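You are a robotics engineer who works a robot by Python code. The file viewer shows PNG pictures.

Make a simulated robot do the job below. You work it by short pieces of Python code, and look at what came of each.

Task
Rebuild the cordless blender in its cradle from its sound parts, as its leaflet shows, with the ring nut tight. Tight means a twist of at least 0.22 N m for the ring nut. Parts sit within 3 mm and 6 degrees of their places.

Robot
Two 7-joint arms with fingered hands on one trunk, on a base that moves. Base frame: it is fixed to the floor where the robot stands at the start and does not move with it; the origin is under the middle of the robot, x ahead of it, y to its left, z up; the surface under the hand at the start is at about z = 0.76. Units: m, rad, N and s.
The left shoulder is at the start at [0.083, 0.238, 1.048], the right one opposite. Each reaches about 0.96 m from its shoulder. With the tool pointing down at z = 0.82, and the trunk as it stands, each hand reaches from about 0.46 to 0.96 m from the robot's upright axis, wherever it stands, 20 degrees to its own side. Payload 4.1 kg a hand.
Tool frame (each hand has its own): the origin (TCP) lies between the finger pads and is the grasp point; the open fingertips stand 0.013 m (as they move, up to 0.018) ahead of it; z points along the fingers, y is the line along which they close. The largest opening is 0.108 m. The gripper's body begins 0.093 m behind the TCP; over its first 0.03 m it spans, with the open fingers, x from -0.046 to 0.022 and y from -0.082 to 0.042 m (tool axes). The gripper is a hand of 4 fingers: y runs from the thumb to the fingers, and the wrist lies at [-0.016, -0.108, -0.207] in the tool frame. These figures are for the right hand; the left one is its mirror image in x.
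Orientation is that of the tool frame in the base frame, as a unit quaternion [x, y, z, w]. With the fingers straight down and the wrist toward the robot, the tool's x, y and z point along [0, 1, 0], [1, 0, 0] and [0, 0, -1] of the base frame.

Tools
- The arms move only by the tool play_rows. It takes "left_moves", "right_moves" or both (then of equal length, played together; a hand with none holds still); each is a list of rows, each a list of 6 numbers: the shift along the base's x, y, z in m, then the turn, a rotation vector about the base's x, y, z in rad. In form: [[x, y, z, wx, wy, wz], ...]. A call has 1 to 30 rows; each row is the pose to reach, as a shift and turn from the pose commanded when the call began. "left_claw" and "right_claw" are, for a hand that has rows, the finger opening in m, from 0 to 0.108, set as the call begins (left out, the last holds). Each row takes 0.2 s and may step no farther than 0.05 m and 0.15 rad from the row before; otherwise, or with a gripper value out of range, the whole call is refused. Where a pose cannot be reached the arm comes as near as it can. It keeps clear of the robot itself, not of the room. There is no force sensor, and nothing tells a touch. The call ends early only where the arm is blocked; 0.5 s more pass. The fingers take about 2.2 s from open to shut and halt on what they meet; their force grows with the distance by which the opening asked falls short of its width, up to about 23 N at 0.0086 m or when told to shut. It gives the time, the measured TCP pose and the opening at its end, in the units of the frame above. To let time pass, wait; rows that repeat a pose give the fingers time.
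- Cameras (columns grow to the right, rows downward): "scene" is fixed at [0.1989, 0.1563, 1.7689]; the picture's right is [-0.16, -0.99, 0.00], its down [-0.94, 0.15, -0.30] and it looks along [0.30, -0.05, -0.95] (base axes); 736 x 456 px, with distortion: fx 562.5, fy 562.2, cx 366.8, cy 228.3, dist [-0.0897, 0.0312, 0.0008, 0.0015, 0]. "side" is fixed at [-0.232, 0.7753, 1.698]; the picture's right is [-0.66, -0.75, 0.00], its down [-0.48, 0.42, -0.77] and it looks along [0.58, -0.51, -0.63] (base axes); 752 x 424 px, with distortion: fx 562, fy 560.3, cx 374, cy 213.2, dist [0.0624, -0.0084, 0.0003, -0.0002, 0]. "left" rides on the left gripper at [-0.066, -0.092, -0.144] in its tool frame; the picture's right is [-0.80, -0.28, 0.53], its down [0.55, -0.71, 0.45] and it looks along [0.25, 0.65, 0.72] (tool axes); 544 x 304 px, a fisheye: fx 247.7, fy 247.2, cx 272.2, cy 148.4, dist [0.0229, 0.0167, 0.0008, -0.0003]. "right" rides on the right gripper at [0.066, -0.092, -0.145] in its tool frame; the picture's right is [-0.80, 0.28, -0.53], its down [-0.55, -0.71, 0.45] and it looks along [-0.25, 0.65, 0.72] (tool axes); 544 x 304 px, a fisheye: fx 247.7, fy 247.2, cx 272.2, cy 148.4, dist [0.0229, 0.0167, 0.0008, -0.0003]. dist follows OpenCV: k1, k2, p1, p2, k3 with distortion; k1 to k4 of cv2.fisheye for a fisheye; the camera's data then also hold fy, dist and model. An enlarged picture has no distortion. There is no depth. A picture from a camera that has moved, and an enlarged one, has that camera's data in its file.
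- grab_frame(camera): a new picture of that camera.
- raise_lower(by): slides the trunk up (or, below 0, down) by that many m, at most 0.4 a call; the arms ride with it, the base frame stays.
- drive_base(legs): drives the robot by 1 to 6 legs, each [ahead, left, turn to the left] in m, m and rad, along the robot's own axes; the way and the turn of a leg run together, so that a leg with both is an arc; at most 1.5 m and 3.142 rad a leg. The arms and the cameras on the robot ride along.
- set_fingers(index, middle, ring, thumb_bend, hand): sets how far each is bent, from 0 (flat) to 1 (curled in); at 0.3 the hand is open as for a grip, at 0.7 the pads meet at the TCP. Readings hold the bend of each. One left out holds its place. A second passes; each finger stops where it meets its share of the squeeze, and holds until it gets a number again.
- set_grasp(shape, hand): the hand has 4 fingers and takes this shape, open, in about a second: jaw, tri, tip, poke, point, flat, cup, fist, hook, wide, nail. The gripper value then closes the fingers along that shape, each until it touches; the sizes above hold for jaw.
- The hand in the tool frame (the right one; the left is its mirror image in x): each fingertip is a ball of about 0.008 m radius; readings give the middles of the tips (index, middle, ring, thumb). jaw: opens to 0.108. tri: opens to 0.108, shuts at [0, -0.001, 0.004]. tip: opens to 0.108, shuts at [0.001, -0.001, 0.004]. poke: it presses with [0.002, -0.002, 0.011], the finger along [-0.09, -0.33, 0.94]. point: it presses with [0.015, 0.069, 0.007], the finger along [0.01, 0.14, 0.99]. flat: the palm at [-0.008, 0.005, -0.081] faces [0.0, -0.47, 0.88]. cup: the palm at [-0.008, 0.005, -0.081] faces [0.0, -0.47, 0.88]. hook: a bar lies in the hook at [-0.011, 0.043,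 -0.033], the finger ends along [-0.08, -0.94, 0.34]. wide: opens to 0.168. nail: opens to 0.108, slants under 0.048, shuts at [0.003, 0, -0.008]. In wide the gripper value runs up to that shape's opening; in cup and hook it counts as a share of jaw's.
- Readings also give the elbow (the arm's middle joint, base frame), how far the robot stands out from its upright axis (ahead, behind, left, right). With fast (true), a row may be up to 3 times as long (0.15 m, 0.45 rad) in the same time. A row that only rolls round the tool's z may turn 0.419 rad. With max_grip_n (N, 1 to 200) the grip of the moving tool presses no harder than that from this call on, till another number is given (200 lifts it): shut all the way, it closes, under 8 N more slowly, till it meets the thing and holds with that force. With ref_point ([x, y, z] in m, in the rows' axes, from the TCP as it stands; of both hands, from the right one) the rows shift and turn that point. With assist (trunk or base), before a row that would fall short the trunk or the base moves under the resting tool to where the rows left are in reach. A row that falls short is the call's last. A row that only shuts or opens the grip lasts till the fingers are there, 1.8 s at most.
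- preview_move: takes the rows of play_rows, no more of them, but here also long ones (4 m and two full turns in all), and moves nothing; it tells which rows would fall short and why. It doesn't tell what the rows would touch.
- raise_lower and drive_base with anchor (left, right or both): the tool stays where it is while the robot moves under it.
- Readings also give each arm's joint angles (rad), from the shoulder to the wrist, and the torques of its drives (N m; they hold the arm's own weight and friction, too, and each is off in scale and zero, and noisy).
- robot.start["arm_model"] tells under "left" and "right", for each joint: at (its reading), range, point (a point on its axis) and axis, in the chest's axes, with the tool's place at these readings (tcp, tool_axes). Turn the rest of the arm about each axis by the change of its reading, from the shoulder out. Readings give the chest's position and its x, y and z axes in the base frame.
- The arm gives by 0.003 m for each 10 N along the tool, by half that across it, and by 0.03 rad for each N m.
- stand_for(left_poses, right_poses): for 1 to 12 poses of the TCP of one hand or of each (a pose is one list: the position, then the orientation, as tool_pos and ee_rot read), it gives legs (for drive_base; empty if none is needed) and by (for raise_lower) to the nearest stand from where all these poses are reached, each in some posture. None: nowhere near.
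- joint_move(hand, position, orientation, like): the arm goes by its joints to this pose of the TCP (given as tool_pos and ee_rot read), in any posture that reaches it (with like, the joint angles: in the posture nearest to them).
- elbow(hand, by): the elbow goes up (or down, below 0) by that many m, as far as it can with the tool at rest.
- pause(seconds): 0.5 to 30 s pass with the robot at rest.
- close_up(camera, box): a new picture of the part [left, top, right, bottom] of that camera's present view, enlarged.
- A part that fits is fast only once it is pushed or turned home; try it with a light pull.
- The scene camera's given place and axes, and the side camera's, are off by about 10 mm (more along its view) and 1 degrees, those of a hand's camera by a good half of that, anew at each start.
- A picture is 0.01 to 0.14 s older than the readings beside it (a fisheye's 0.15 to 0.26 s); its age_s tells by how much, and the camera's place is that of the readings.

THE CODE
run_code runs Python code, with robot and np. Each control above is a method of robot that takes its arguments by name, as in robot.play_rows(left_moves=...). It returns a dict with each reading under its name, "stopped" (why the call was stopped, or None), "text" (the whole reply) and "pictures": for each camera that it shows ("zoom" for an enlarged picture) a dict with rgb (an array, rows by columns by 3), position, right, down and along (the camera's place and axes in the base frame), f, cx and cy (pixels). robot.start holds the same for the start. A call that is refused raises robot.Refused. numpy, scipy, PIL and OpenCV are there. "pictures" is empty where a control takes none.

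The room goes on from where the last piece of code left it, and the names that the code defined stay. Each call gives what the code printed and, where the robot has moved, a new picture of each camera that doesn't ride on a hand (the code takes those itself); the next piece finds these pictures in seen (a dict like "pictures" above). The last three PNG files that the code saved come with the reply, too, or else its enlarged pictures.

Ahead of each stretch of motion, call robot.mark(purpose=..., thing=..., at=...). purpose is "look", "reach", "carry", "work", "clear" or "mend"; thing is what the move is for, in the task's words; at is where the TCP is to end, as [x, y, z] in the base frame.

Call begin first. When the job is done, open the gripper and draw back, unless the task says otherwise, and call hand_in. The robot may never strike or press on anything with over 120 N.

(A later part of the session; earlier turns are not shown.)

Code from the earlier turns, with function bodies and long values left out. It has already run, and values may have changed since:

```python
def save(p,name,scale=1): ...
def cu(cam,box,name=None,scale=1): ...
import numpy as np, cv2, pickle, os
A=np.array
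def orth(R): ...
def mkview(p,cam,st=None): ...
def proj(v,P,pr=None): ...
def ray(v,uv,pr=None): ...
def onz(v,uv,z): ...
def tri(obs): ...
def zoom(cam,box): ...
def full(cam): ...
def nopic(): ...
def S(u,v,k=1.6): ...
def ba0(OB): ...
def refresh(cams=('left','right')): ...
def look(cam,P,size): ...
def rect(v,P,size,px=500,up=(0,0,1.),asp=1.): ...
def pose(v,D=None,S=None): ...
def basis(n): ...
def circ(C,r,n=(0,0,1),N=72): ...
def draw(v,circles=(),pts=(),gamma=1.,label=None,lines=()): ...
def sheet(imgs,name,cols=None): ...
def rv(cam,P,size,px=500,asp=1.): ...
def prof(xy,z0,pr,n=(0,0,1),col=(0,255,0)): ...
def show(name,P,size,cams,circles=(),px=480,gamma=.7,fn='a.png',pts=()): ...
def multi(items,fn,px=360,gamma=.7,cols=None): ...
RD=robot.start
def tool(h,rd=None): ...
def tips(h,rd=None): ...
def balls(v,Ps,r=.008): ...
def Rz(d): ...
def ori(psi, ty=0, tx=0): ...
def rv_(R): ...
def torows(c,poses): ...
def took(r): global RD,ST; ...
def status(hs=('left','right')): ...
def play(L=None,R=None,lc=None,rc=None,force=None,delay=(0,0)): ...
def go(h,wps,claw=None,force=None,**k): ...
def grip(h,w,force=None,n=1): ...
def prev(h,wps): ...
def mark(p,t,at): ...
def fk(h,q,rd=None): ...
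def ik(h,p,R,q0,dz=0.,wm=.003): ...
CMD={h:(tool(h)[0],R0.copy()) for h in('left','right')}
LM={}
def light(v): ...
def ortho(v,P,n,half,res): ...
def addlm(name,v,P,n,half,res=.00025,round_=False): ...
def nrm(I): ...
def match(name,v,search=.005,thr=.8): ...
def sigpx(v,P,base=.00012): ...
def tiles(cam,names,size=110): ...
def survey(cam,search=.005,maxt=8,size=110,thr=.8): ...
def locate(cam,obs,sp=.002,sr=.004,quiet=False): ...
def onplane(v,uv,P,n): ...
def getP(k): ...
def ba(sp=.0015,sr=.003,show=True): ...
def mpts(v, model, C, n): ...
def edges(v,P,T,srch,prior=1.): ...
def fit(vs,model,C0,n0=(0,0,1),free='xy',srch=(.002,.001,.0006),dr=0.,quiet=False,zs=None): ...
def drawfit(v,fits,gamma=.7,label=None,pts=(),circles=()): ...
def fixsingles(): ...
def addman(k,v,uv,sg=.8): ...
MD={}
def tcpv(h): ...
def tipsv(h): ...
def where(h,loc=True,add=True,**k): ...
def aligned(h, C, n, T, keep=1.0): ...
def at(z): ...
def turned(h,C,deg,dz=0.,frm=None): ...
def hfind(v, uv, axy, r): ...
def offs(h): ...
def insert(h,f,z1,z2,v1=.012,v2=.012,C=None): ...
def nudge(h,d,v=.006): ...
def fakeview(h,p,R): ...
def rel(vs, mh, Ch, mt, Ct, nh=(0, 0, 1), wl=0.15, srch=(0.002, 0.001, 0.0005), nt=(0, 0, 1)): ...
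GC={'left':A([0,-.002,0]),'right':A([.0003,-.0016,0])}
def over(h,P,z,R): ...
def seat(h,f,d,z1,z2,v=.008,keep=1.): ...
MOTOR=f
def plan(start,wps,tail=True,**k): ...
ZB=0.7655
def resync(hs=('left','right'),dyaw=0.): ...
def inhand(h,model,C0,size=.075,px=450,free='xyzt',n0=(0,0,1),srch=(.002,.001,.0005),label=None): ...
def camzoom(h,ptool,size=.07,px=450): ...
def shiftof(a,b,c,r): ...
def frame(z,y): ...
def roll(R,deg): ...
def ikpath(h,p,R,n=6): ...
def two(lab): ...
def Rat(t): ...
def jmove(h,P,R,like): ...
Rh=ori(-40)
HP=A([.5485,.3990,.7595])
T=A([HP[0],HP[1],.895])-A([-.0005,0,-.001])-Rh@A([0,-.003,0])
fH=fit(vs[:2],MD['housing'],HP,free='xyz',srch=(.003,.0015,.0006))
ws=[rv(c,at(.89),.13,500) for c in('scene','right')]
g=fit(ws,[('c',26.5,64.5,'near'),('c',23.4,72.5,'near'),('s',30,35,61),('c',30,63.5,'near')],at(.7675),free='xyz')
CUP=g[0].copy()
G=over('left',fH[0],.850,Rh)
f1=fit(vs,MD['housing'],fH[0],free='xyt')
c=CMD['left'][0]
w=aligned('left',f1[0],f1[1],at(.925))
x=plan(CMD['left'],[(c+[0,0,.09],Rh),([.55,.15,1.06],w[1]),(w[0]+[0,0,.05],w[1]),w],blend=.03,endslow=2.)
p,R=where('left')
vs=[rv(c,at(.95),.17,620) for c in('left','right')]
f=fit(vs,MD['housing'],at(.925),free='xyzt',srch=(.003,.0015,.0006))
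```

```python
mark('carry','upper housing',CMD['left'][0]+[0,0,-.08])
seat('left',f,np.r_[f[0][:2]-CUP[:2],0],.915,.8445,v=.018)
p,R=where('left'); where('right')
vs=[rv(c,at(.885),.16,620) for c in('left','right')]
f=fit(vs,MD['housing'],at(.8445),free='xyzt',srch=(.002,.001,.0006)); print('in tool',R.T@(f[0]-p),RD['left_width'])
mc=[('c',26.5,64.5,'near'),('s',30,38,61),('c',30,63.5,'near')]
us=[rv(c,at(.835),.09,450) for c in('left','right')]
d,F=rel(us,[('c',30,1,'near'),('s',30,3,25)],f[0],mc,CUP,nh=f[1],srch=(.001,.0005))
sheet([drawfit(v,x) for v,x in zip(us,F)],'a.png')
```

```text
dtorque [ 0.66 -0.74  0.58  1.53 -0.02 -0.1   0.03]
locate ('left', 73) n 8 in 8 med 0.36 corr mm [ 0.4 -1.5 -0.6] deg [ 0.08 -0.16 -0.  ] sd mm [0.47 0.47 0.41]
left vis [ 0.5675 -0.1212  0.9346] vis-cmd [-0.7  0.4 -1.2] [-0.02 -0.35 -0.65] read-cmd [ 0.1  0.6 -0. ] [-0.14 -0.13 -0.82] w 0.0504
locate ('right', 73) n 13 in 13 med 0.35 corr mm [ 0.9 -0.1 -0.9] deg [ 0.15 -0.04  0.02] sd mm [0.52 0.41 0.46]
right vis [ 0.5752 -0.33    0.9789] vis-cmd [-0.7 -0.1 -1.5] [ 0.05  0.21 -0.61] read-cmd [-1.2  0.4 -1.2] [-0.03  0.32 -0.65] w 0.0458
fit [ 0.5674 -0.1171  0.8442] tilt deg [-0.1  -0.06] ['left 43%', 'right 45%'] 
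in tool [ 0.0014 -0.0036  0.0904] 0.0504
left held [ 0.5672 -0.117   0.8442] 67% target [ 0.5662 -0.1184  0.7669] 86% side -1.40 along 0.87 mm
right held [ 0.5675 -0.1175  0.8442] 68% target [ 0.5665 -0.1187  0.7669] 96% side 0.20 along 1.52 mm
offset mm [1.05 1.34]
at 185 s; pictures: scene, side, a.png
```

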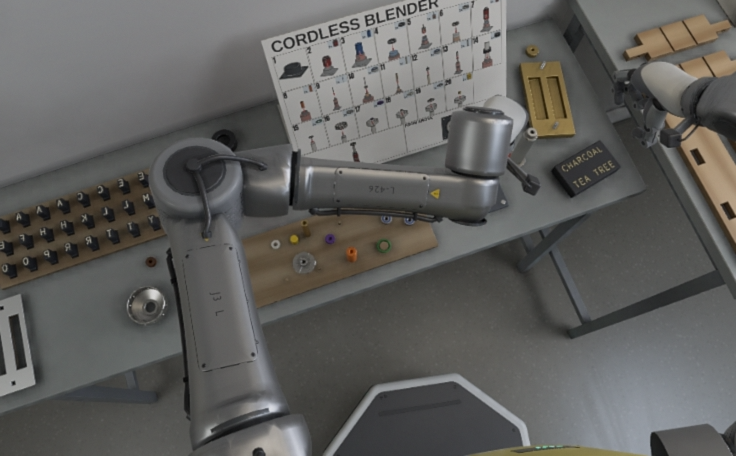

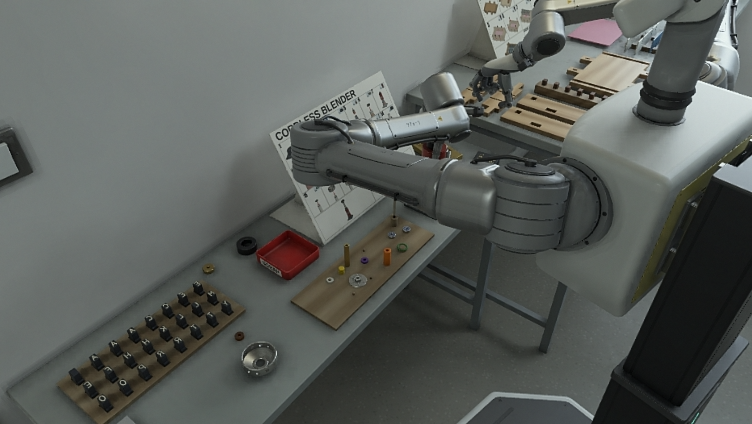

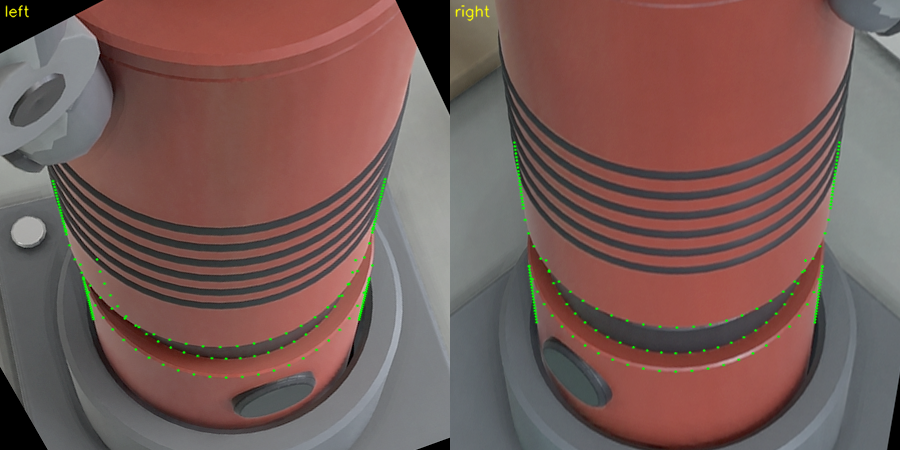

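```python
mark('work','upper housing',CMD['left'][0]+[0,0,-.016])
seat('left',f,d*.9,.8425,.828,v=.006)
p,R=where('left'); where('right')
vs=[rv(c,at(.88),.16,560) for c in('left','right')]
f=fit(vs,MD['housing'],at(.8314),free='xyzt',srch=(.002,.001,.0006)); print('in tool',R.T@(f[0]-p),RD['left_width'])
sheet([draw(v,gamma=.7) for v in vs],'a.png')
```

```text
dtorque [-2.2  -0.78 -3.03  0.33  0.6  -0.66 -0.03]
locate ('left', 74) n 8 in 8 med 0.25 corr mm [-0.5 -1.1 -0.9] deg [-0.01 -0.12  0.05] sd mm [0.52 0.48 0.49]
left vis [ 0.567  -0.1225  0.9212] vis-cmd [-0.4  0.1  1.6] [-0.06 -0.45 -0.71] read-cmd [-0.8 -0.4  2.7] [-0.08 -0.24 -0.82] w 0.0506
locate ('right', 74) n 14 in 14 med 0.34 corr mm [ 0.4  0.1 -0.6] deg [ 0.13 -0.1   0.01] sd mm [0.46 0.4  0.43]
right vis [ 0.5747 -0.3299  0.9792] vis-cmd [-1.2 -0.  -1.2] [ 0.03  0.14 -0.63] read-cmd [-1.3  0.4 -1.2] [-0.03  0.32 -0.65] w 0.0458
fit [ 0.5665 -0.1188  0.8314] tilt deg [0.06 0.08] ['left 41%', 'right 55%'] 
in tool [ 0.001  -0.0038  0.0898] 0.0506
at 187 s; pictures: scene, side, a.png
```

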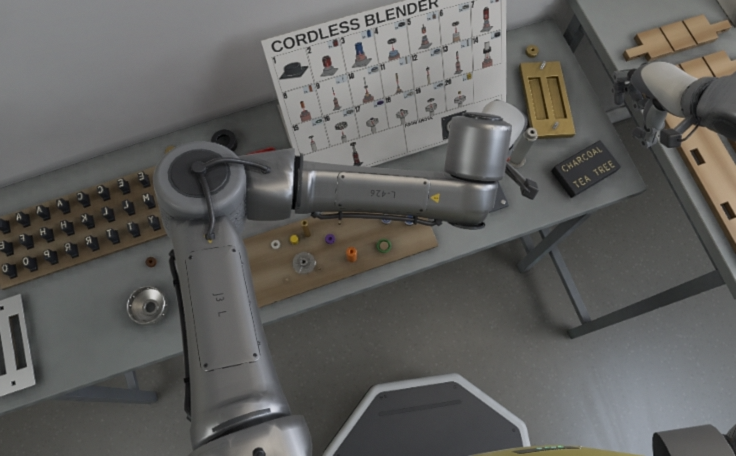

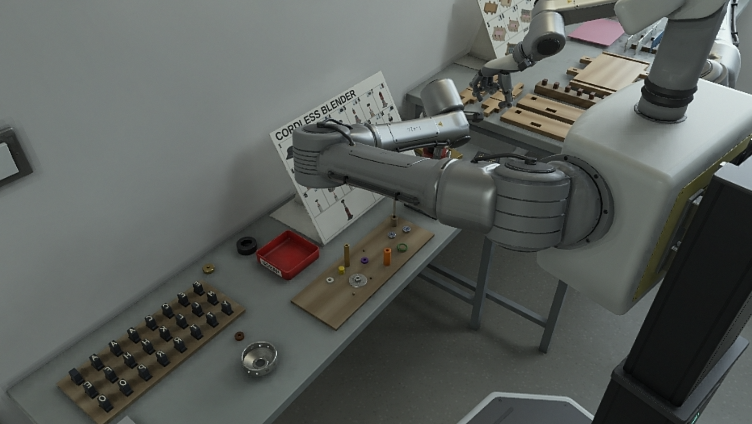

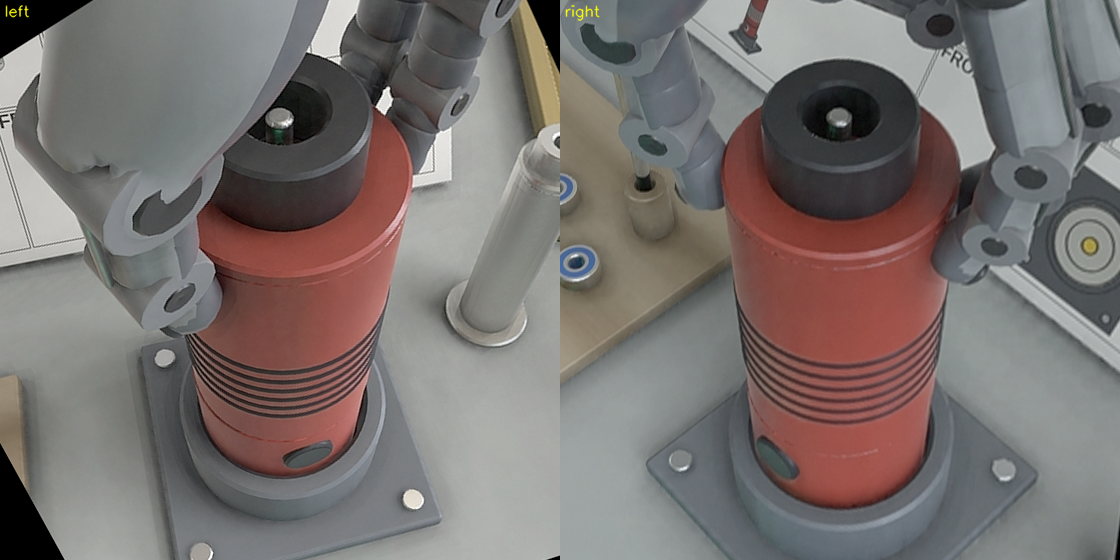

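```python
HOUS=f[0].copy(); OFF={'left':A([-.0007,.0002,-.0009]),'right':A([-.0008,0,-.0013])}
def offs(h): return OFF[h]
mark('clear','upper housing',CMD['left'][0]+[0,0,.06])
grip('left',.072,n=3); c=CMD['left'][0]; Co=getP('coupler_m'); print(Co)
T=over('left',Co,.838,Rh); mark('reach','coupler',T)
x=plan(CMD['left'],[(c+[0,0,.06],CMD['left'][1]),([.49,.05,.965],Rh),(T+[0,0,.06],Rh),(T,Rh)],blend=.05,endslow=2.)
play(L=x[:3]); play(L=x[3:],lc=.032)
p,R=where('left'); where('right')
MD['coupler']=[('c',8.6,44,'far'),('c',3.35,44.3,'all'),('s',8.6,4,42),('c',8.6,1,'near')]
vs=[rv(c,[Co[0],Co[1],.79],.065,450) for c in('left','scene','side')]
fC=fit(vs[:2],MD['coupler'],[Co[0],Co[1],ZB],free='xyz',dr=.2)
ws=[rv(c,at(.945),.05,450) for c in('scene','right','side')]
mneck=[('c',19,115,'far'),('c',9.4,115,'all'),('c',19,115,'near')]
g=fit(ws[:2],mneck,HOUS,free='xyz'); g2=fit(ws[:2],[('s',3,76,83),('c',3,84.5,'far')],MOTOR[0],free='xy',srch=(.001,.0005))
sheet([drawfit(v,[fC]) for v in vs],'a.png'); sheet([drawfit(v,[g,g2],gamma=.6) for v in ws],'b.png')
```

```text
[0.4651 0.1296 0.8108]
locate ('left', 77) n 22 in 22 med 0.34 corr mm [ 0.7  0.3 -1.2] deg [0.11 0.05 0.05] sd mm [0.13 0.18 0.29]
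left vis [0.4673 0.1288 0.8383] vis-cmd [-0.4  1.4 -0.6] [-0.13 -0.28 -0.57] read-cmd [-0.1 -0.   0.2] [-0.11 -0.3  -0.61] w 0.0332
locate ('right', 77) n 19 in 19 med 0.32 corr mm [ 1.   0.3 -0.5] deg [ 0.11 -0.    0.01] sd mm [0.42 0.29 0.37]
right vis [ 0.5752 -0.3292  0.9794] vis-cmd [-0.7  0.7 -1. ] [-0.02  0.24 -0.63] read-cmd [-0.6  1.4  0.9] [-0.03  0.32 -0.65] w 0.0458
fit [0.465  0.1297 0.7654] tilt deg [-0. -0.] ['left 94%', 'scene 42%'] r [8.74 3.34 8.65 8.36]
fit [ 0.5669 -0.1187  0.8315] tilt deg [0. 0.] ['scene 90%', 'right 98%'] 
fit [ 0.5667 -0.118   0.8607] tilt deg [ 0. -0.] ['scene 88%', 'right 56%']
at 193 s; pictures: scene, side, a.png, b.png
```

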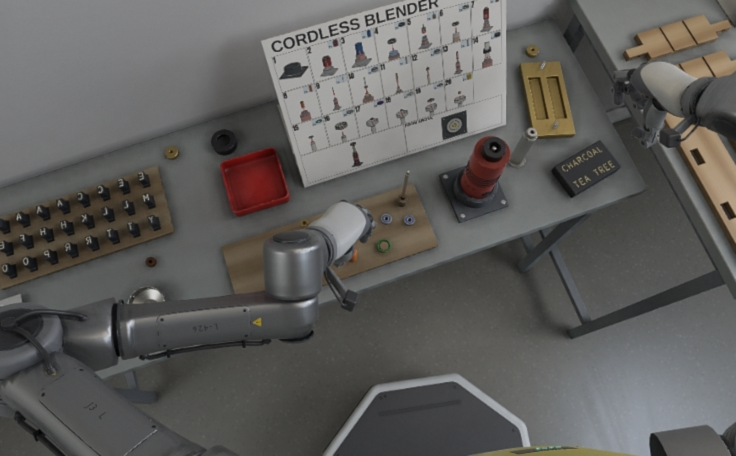

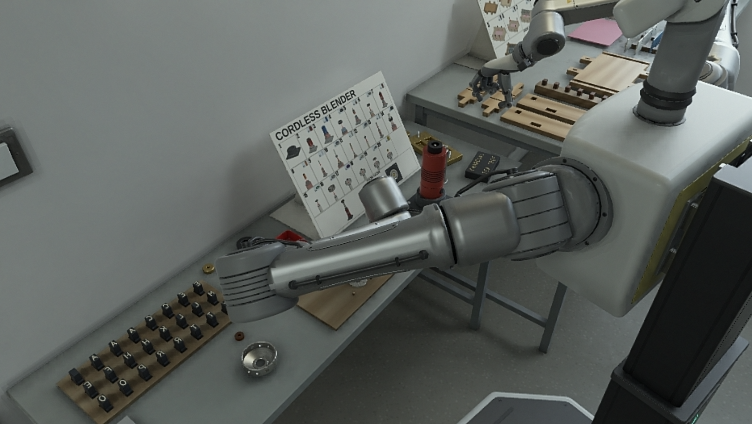

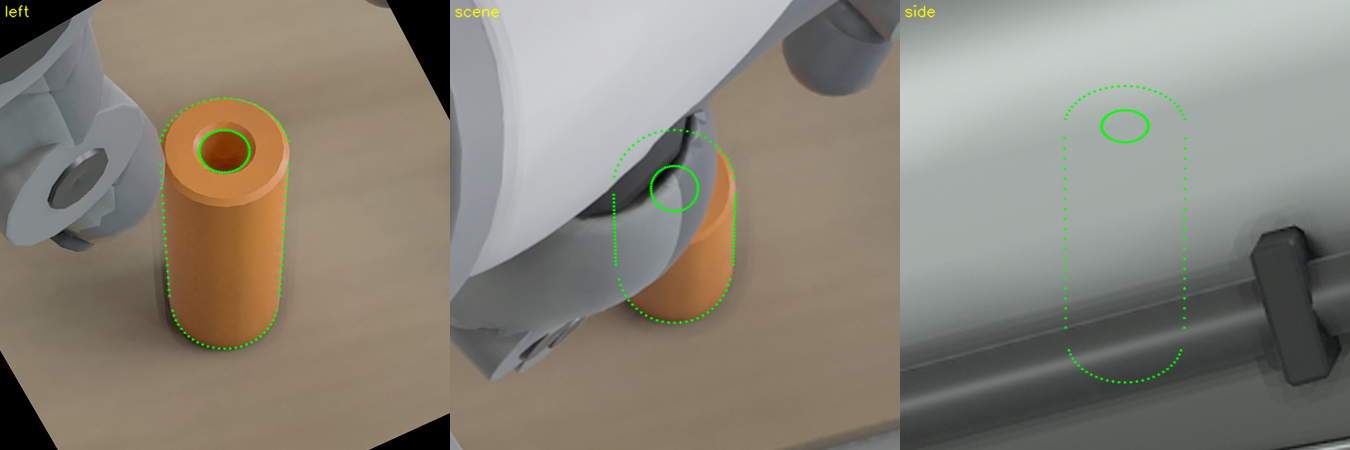

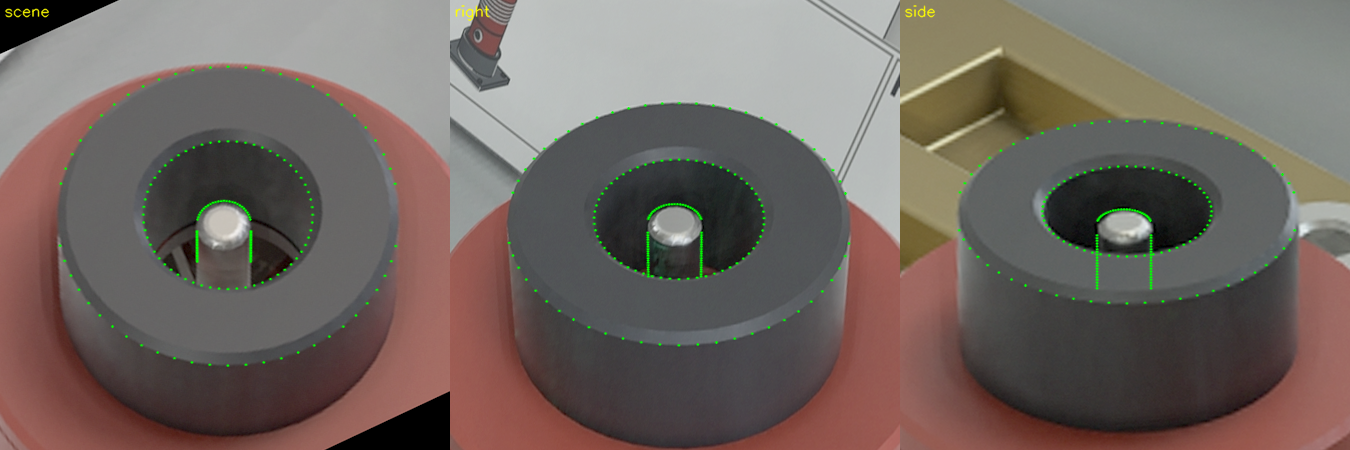

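```python
MD['coupler']=[('c',8.65,44.2,'far'),('c',3.35,44.3,'all'),('s',8.65,4,42),('c',8.6,1.2,'near')]
OFF['left']=A([-.0006,.0007,-.0007])
G=A([fC[0][0],fC[0][1],.8094])-offs('left')-Rh@A([.0005,-.0005,0]); mark('reach','coupler',G)
go('left',[(G+[0,0,.02],Rh),(G,Rh)],v=.012,blend=.008)
grip('left',0,force=6,n=7); print(RD['left_width'],RD['left_fingertips'])
p,R=where('left'); v1=rv('left',[Co[0],Co[1],.79],.075,500); f1=fit([v1],MD['coupler'],fC[0],free='xyt'); print('in tool',R.T@(f1[0]-p))
sheet([drawfit(v1,[f1])],'a.png')
```

```text
0.0095 [[-0.0082, 0.0068, 0.0043], [0.0087, 0.0117, 0.0042], [0.0272, -0.0063, -0.0681], [0.0004, -0.0157, 0.0027]]
locate ('left', 79) n 18 in 18 med 0.46 corr mm [ 0.7 -0.1 -0.9] deg [ 0.03 -0.03  0.1 ] sd mm [0.14 0.22 0.28]
left vis [0.4645 0.1281 0.8095] vis-cmd [-1.1 -0.2 -0.6] [-0.11 -0.32 -0.54] read-cmd [-1.1  0.7 -0.4] [-0.11 -0.3  -0.61] w 0.0095
fit [0.4653 0.1287 0.7654] tilt deg [-0.97  4.14] ['left 82%'] 
in tool [ 0.0008 -0.      0.0441]
at 197 s; pictures: scene, side, a.png
```

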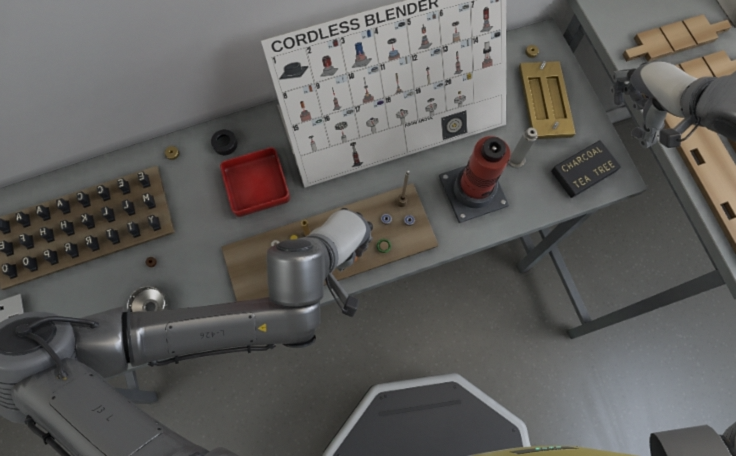

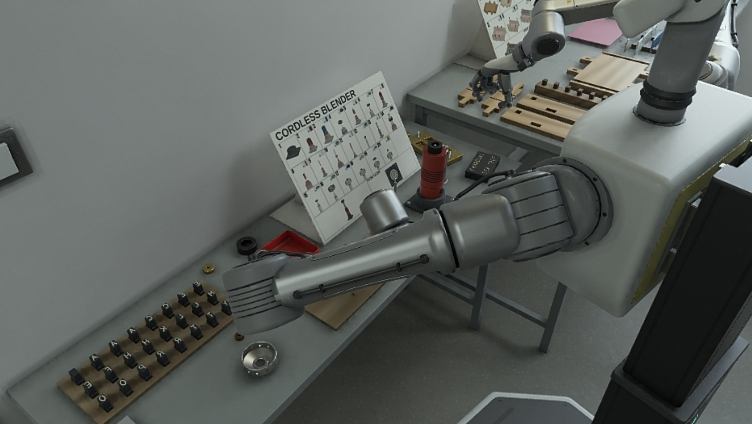

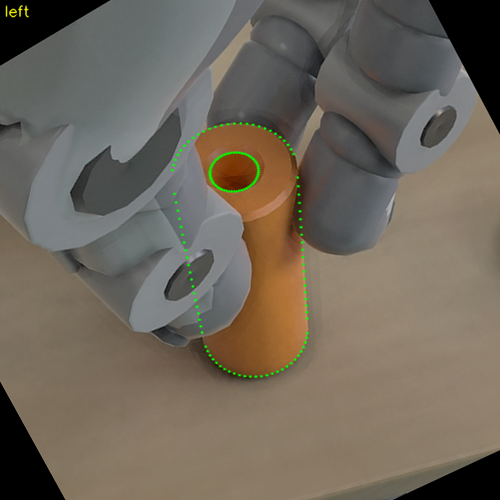

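```python
a=camzoom('left',[0,0,.015],px=450); mark('carry','coupler',CMD['left'][0]+[0,0,.015])
nudge('left',[0,0,.015],v=.003); b=camzoom('left',[0,0,.015],px=450); print(RD['left_width'],RD['left_fingertips'])
p,R=where('left'); f2=fit([b],MD['coupler'],f1[0]+[0,0,.015],f1[1],free='xyzt',zs=.0005); print('in tool',R.T@(f2[0]-p))
sheet([draw(a),drawfit(b,[f2])],'a.png')
```

```text
0.01 [[-0.0082, 0.0068, 0.0043], [0.0096, 0.0118, 0.0039], [0.0263, -0.0058, -0.0704], [-0.0002, -0.0155, 0.0024]]
locate ('left', 80) n 19 in 19 med 0.42 corr mm [ 1.2 -0.2 -0.7] deg [ 0.08 -0.03  0.19] sd mm [0.13 0.21 0.29]
left vis [0.4652 0.1289 0.8242] vis-cmd [-0.5  0.6 -0.9] [-0.14 -0.31 -0.56] read-cmd [-1.1  0.5 -0.5] [-0.11 -0.3  -0.61] w 0.01
fit [0.4654 0.1301 0.7804] tilt deg [0.34 3.29] ['left 83%'] 
in tool [ 0.0009 -0.0009  0.0438]
at 199 s; pictures: scene, side, a.png
```

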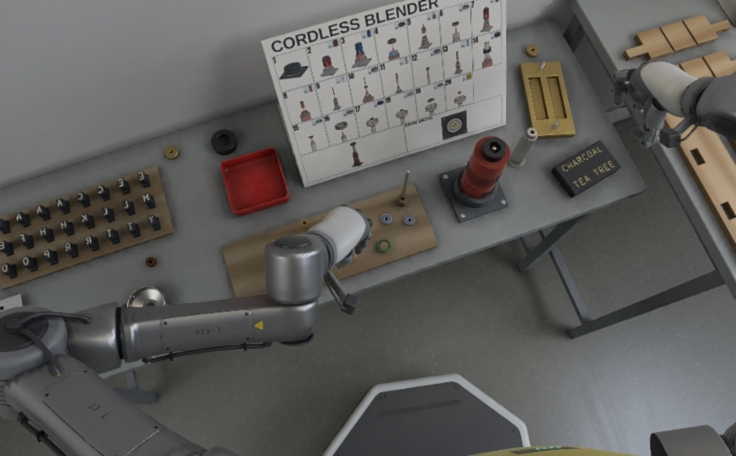

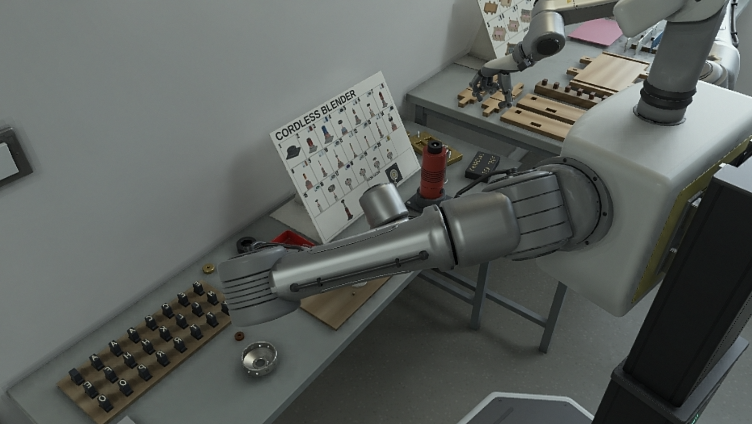

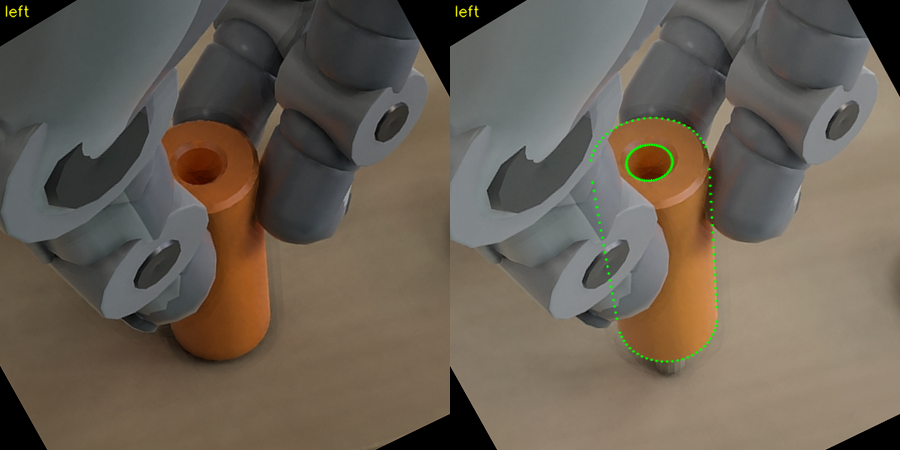

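```python
LM['coupler']['on']=False; AXY=A([.5668,-.1183]); c=CMD['left'][0]
w=aligned('left',f2[0],f2[1],at(.956)); mark('carry','coupler',w[0])
go('left',[(c+[0,0,.06],Rh),([.52,0.0,1.0],w[1]),(w[0]+[0,0,.022],w[1]),w],v=.03,blend=.03,endslow=2.)
p,R=where('left'); where('right')
vs=[rv(c,at(.968),.085,600) for c in('left','right')]
f=fit(vs,MD['coupler'],at(.956),free='xyzt',srch=(.003,.0015,.0006)); print('in tool',R.T@(f[0]-p))
d,F=rel(vs,MD['coupler'],f[0],[('c',19,115,'all'),('c',9.4,115,'near'),('c',19,98.7,'near')],A([.5669,-.1187,.8315]),nh=f[1],srch=(.001,.0005))
sheet([drawfit(v,x) for v,x in zip(vs,F)],'a.png')
```

```text
locate ('left', 81) n 11 in 11 med 0.33 corr mm [ 0.2 -1.3 -0.1] deg [ 0.11 -0.13  0.18] sd mm [0.56 0.5  0.37]
left vis [ 0.5661 -0.1223  0.999 ] vis-cmd [-0.7  0.3 -1.5] [-0.06 -0.26 -0.45] read-cmd [-0.7  1.  -0.1] [-0.18 -0.09 -0.46] w 0.0093
locate ('right', 81) n 15 in 15 med 0.31 corr mm [ 0.8 -0.2 -0.8] deg [ 0.14 -0.04  0.01] sd mm [0.48 0.41 0.44]
right vis [ 0.5751 -0.33    0.979 ] vis-cmd [-0.8 -0.1 -1.4] [ 0.04  0.21 -0.62] read-cmd [-0.5  0.9  0.8] [-0.03  0.32 -0.65] w 0.0458
fit [ 0.5678 -0.1169  0.956 ] tilt deg [-2.49 -2.03] ['left 81%', 'right 55%'] 
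in tool [ 0.0031 -0.001   0.0432]
left held [ 0.5677 -0.1169  0.956 ] 83% target [ 0.5664 -0.1189  0.8315] 67% side -1.95 along 1.36 mm
right held [ 0.5681 -0.1167  0.956 ] 90% target [ 0.5667 -0.1189  0.8315] 70% side 0.04 along 2.61 mm
offset mm [1.27 1.98]
at 204 s; pictures: scene, side, a.png
```

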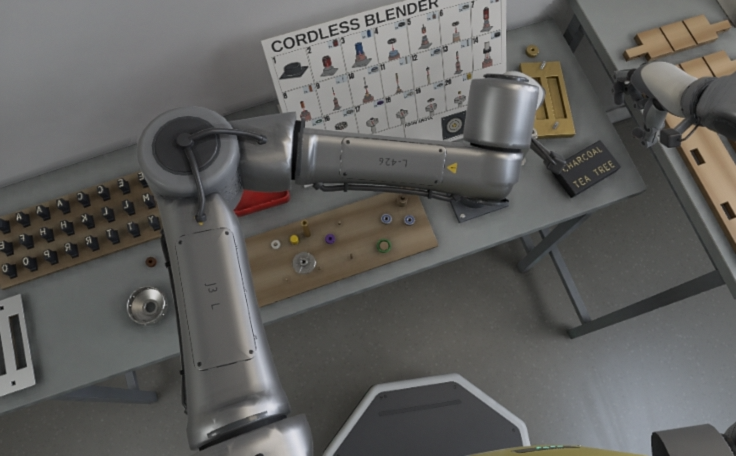

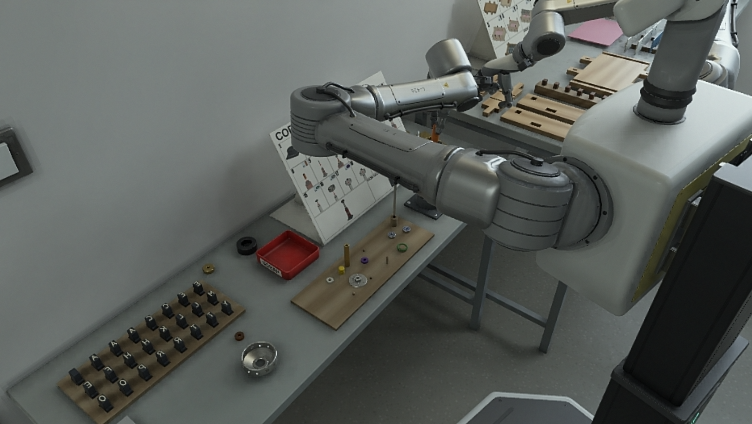

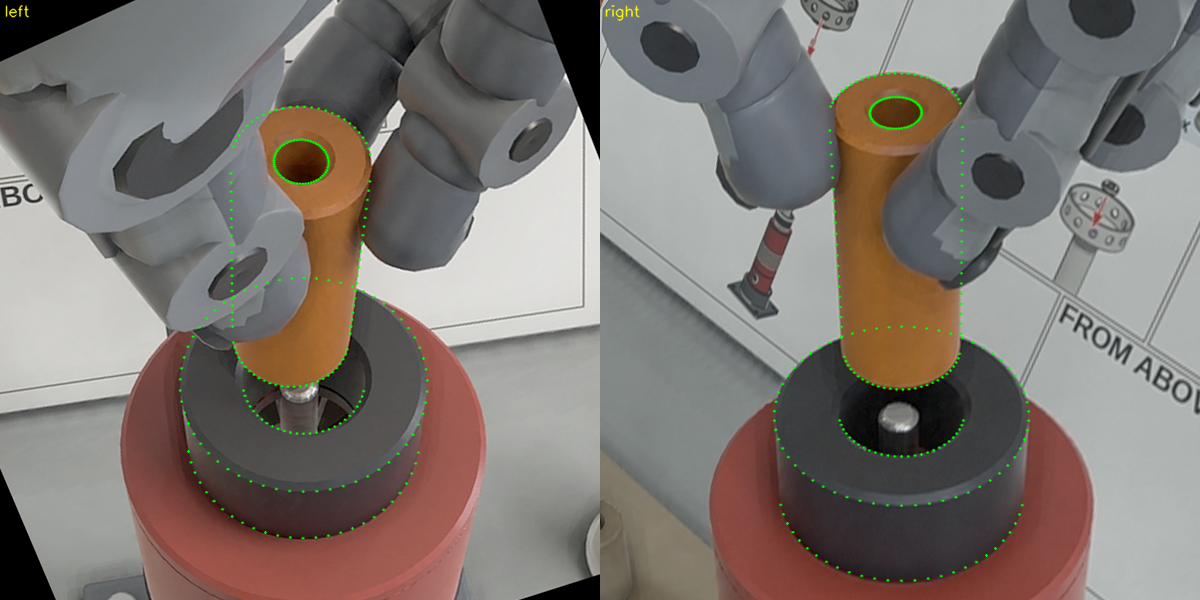

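```python
T=f[0]-(d-A([-.0001,.0004,0])); w=aligned('left',f[0],f[1],[T[0],T[1],.9505]); mark('carry','coupler',w[0])
go('left',[w],v=.006,w=.04)
p,R=where('left'); where('right')
vs=[rv(c,at(.965),.085,500) for c in('left','right')]
f=fit(vs,MD['coupler'],at(.9505),free='xyzt',srch=(.002,.001,.0006)); print('in tool',R.T@(f[0]-p))
mn=[('c',19,115,'all'),('c',9.4,115,'near'),('c',19,98.7,'near')]; NECK=A([.5669,-.1187,.8315])
d,F=rel(vs,MD['coupler'],f[0],mn,NECK,nh=f[1],srch=(.001,.0005)); d=d-A([-.0001,.0004,0])
if np.linalg.norm(d)<.001 and np.linalg.norm(f[1][:2])<.03:
    mark('carry','coupler',CMD['left'][0]+[0,0,-.03]); seat('left',f,d,.948,.9203,v=.006)
    p,R=where('left'); where('right')
    vs=[rv(c,at(.955),.07,500) for c in('left','right')]
    f=fit(vs,[('c',8.65,44.2,'far'),('c',3.35,44.3,'all'),('s',8.65,29,42)],at(.9214),free='xyz',srch=(.002,.001,.0006)); print('in tool',R.T@(f[0]-p)); F=[[f],[f]]
sheet([drawfit(v,x) for v,x in zip(vs,F)],'a.png')
```

```text
locate ('left', 82) n 11 in 10 med 0.42 corr mm [ 0.2 -2.3 -0.5] deg [0.09 0.01 0.08] sd mm [0.58 0.52 0.39]
left vis [ 0.5663 -0.1225  0.9943] vis-cmd [-1.1  0.1 -0.8] [-0.12 -0.26 -0.51] read-cmd [-0.4 -0.3  1.1] [-0.15 -0.23 -0.65] w 0.0093
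locate ('right', 82) n 15 in 15 med 0.21 corr mm [ 0.7 -0.1 -0.8] deg [ 0.16 -0.06  0.03] sd mm [0.48 0.41 0.44]
right vis [ 0.5751 -0.33    0.9789] vis-cmd [-0.8 -0.1 -1.5] [ 0.06  0.19 -0.6 ] read-cmd [0.2 1.3 0.1] [-0.03  0.32 -0.65] w 0.0458
fit [ 0.5663 -0.1187  0.951 ] tilt deg [-0.17  0.09] ['left 81%', 'right 86%'] 
in tool [ 0.0032 -0.0008  0.0433]
left held [ 0.5663 -0.1187  0.951 ] 82% target [ 0.5667 -0.1189  0.8315] 63% side -0.15 along -0.36 mm
right held [ 0.5664 -0.1187  0.951 ] 87% target [ 0.5666 -0.119   0.8315] 71% side -0.44 along 0.15 mm
offset mm [-0.41  0.16]
dtorque [ 1.02 -0.58  0.07  0.88  0.22  0.19 -0.06]
locate ('left', 83) n 10 in 10 med 0.32 corr mm [ 1.  -1.1 -1.4] deg [ 0.05 -0.14  0.02] sd mm [0.59 0.49 0.45]
left vis [ 0.5673 -0.1222  0.9635] vis-cmd [-0.5  0.3 -0.9] [-0.19 -0.33 -0.43] read-cmd [-1.3  1.   0.2] [-0.33 -0.19 -0.49] w 0.0079
locate ('right', 83) n 14 in 14 med 0.35 corr mm [ 0.9  0.2 -0.7] deg [ 0.12 -0.02  0.  ] sd mm [0.51 0.43 0.46]
right vis [ 0.5752 -0.3298  0.9791] vis-cmd [-0.7  0.1 -1.3] [ 0.01  0.21 -0.63] read-cmd [0.1 1.4 0.2] [-0.03  0.32 -0.65] w 0.0458
fit [ 0.5673 -0.1182  0.9203] tilt deg [-0. -0.] ['left 72%', 'right 74%'] 
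in tool [ 0.0033 -0.0009  0.0433]
at 207 s; pictures: scene, side, a.png
```

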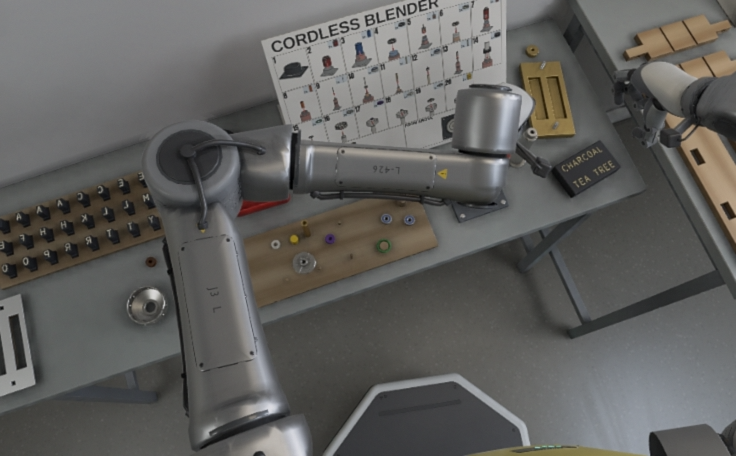

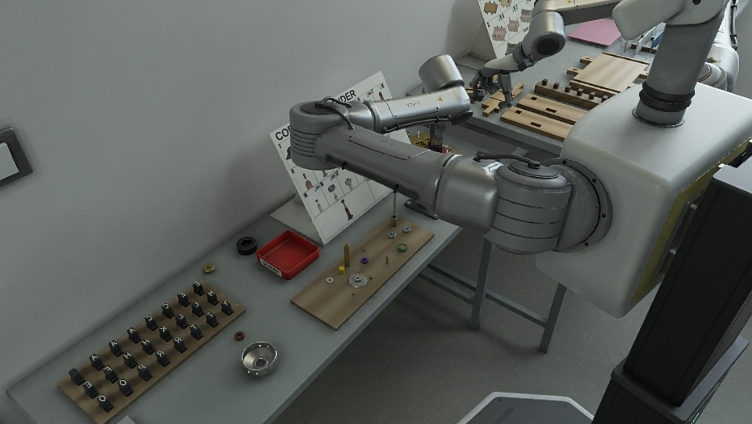

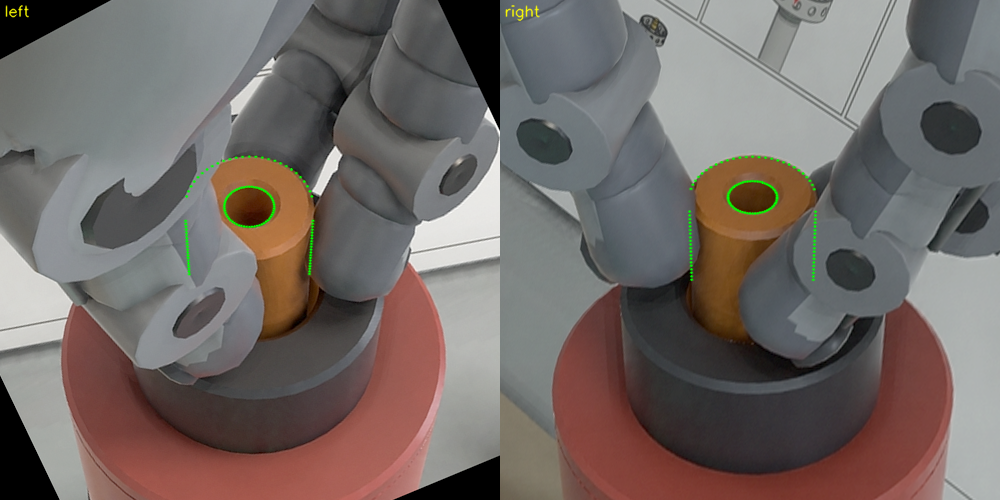

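```python
mark('clear','coupler',CMD['left'][0]+[0,0,.05])
grip('left',.028,n=3); c=CMD['left'][0]; St=getP('shaft'); print(St)
Rs=ori(-40); T=A([St[0],St[1],.94])-offs('left'); mark('reach','drive shaft',T)
go('left',[(c+[0,0,.04],CMD['left'][1]),(T+[0,-.02,.055],Rs),(T,Rs)],blend=.04,v=.03,endslow=2.)
p,R=where('left'); where('right')
vs=[rv(c,[St[0],St[1],.845],.17,640) for c in('left','right','side')]
MD['shaft']=[('s',3,30,80),('s',3,85,135)]
fS=fit(vs[:2],MD['shaft'],[.5555,.022,ZB],free='xyt',srch=(.003,.0015,.0006),dr=.2)
sheet([drawfit(v,[fS]) for v in vs],'a.png')
ws=[rv(c,St-[0,0,.008],.035,400) for c in('left','right')]+[rv('right',at(.958),.05,400),rv('side',at(.958),.05,400)]
g=fit(ws[2:3],[('c',8.65,44.2,'far'),('c',3.35,44.3,'all'),('s',8.65,29,42)],at(.9203),free='xy')
sheet([drawfit(v,[fS,g],pts=[St]) for v in ws],'b.png')
```

```text
[0.558  0.0224 0.913 ]
locate ('left', 85) n 19 in 19 med 0.55 corr mm [-0.1 -2.4  1.1] deg [ 0.09 -0.04  0.04] sd mm [0.17 0.18 0.19]
left vis [0.5571 0.0213 0.9416] vis-cmd [-1.6 -0.4  0.9] [-0.05 -0.06 -0.52] read-cmd [-2.   1.4  0.3] [-0.15  0.06 -0.61] w 0.0282
locate ('right', 85) n 18 in 18 med 0.36 corr mm [ 0.5  0.  -0.8] deg [ 0.14 -0.07  0.02] sd mm [0.41 0.33 0.38]
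right vis [ 0.5748 -0.3297  0.9788] vis-cmd [-1.1  0.2 -1.6] [ 0.04  0.2  -0.6 ] read-cmd [0.1 1.6 0. ] [ 0.06  0.25 -0.65] w 0.0458
fit [0.5584 0.0223 0.7655] tilt deg [-0.01 -0.09] ['left 91%', 'right 82%'] r [2.92 2.97]
fit [ 0.5672 -0.1182  0.9203] tilt deg [ 0. -0.] ['right 100%']
at 211 s; pictures: scene, side, a.png, b.png
```

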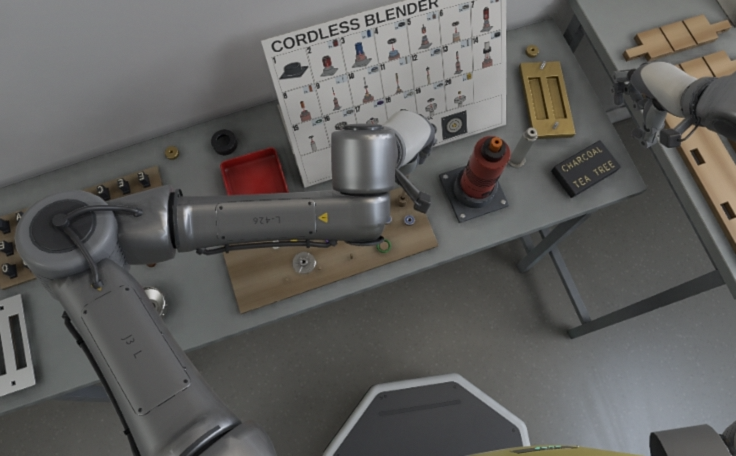

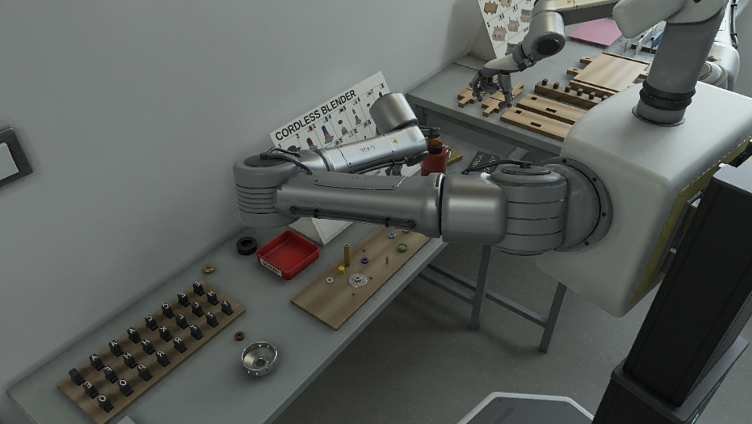

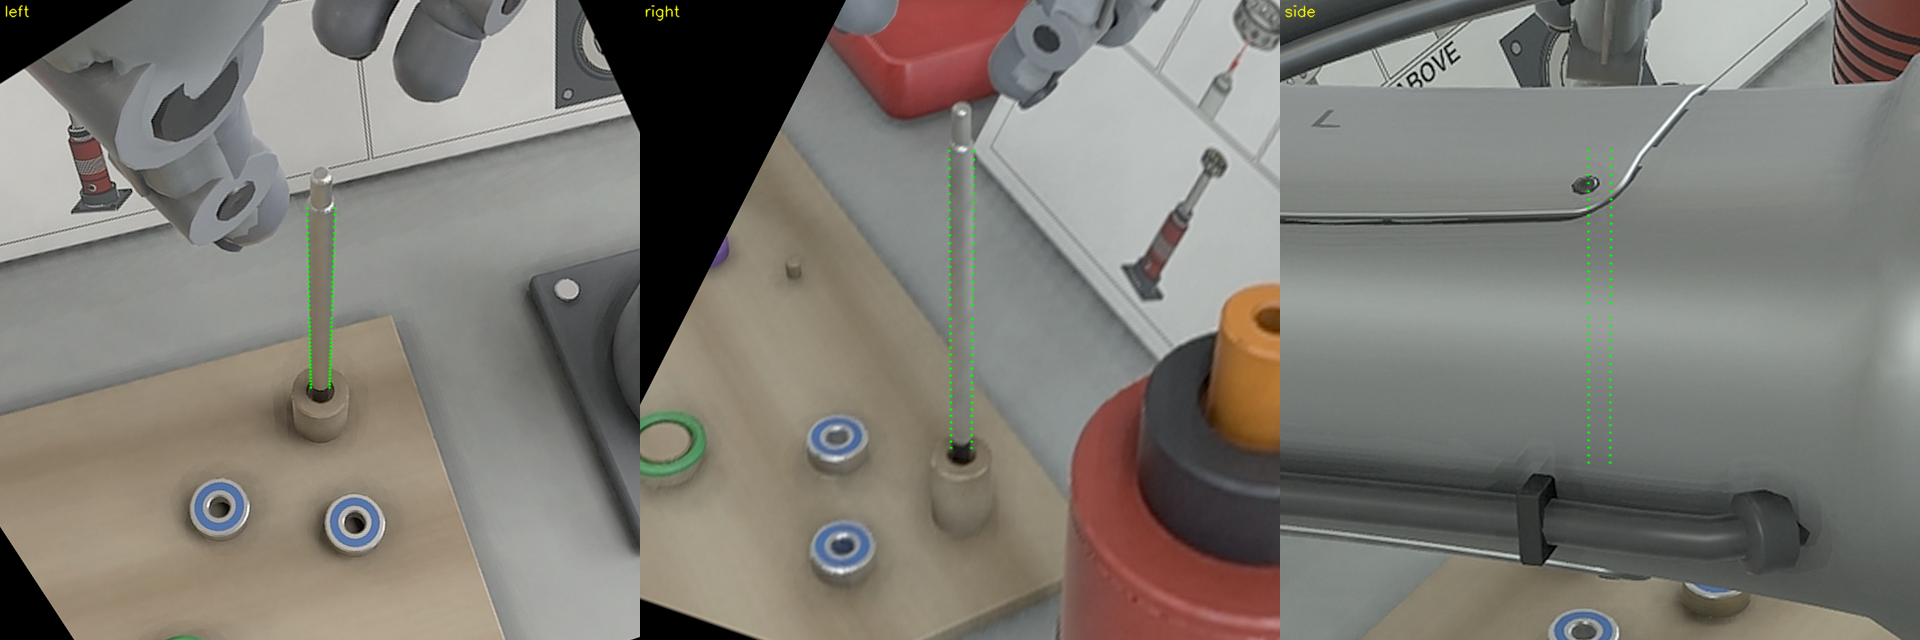

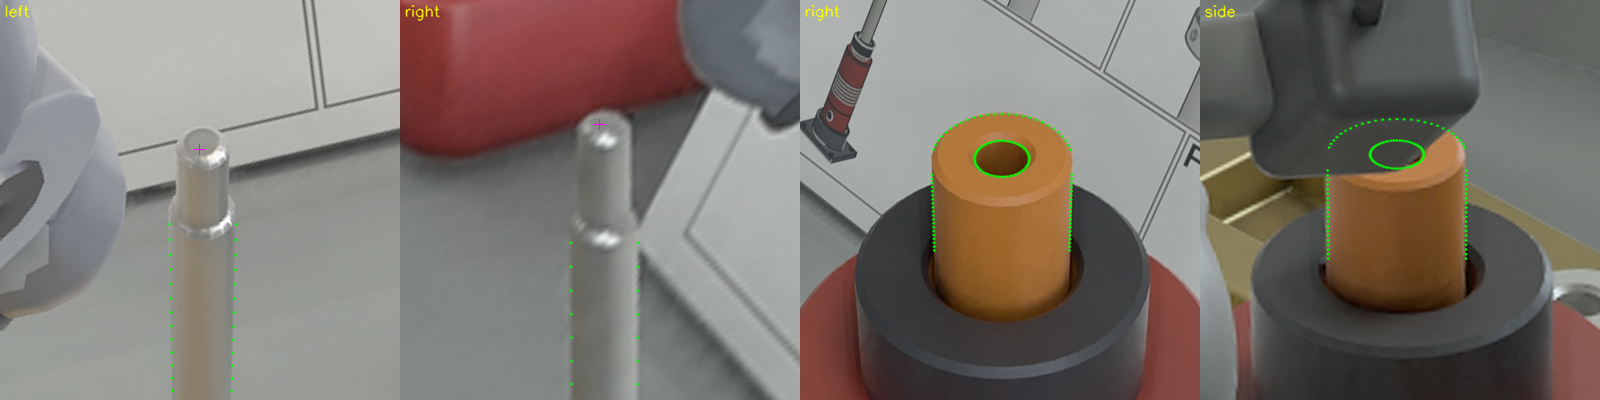

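```python
COUP=g[0].copy()
G=A([fS[0][0],fS[0][1],.890])-offs('left')-Rs@A([.0005,.0003,0]); mark('reach','drive shaft',G)
go('left',[(G+[0,0,.04],Rs),(G,Rs)],v=.015,blend=.008,claw=.022)
grip('left',0,force=5,n=7); print(RD['left_width'],RD['left_fingertips'])
p,R=where('left'); where('right')
vs=[rv(c,[St[0],St[1],.85],.16,560) for c in('left','right')]
MD['shaft']=[('s',3,30,70),('s',3,72,108)]
f1=fit(vs,MD['shaft'],fS[0],free='xyt',srch=(.003,.0015,.0006)); print('in tool',R.T@(f1[0]+.12*f1[1]-p))
a=camzoom('left',[0,0,.003],size=.05,px=560)
sheet([drawfit(v,[f1]) for v in vs]+[draw(a,gamma=.7)],'a.png')
```

```text
0.0004 [[-0.0084, 0.0006, 0.0039], [0.0096, 0.001, 0.0025], [0.0277, -0.0067, -0.0658], [-0.0006, -0.0067, 0.0031]]
locate ('left', 87) n 18 in 18 med 0.49 corr mm [-0.5  0.6 -0.6] deg [0.04 0.   0.02] sd mm [0.13 0.19 0.23]
left vis [0.5573 0.0224 0.8895] vis-cmd [-1.2  1.  -1.2] [-0.05 -0.1  -0.5 ] read-cmd [-1.2  1.  -1.4] [-0.15  0.06 -0.61] w 0.0004
locate ('right', 87) n 17 in 17 med 0.34 corr mm [ 0.8  0.1 -0.8] deg [ 0.15 -0.04  0.01] sd mm [0.47 0.34 0.42]
right vis [ 0.5751 -0.3298  0.979 ] vis-cmd [-0.8  0.1 -1.4] [ 0.04  0.2  -0.62] read-cmd [0.2 1.5 0.1] [-0.03  0.32 -0.65] w 0.0458
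fit [0.5582 0.0216 0.7655] tilt deg [ 0.84 -0.62] ['left 77%', 'right 76%'] 
in tool [0.0002 0.0034 0.0041]
at 215 s; pictures: scene, side, a.png
```

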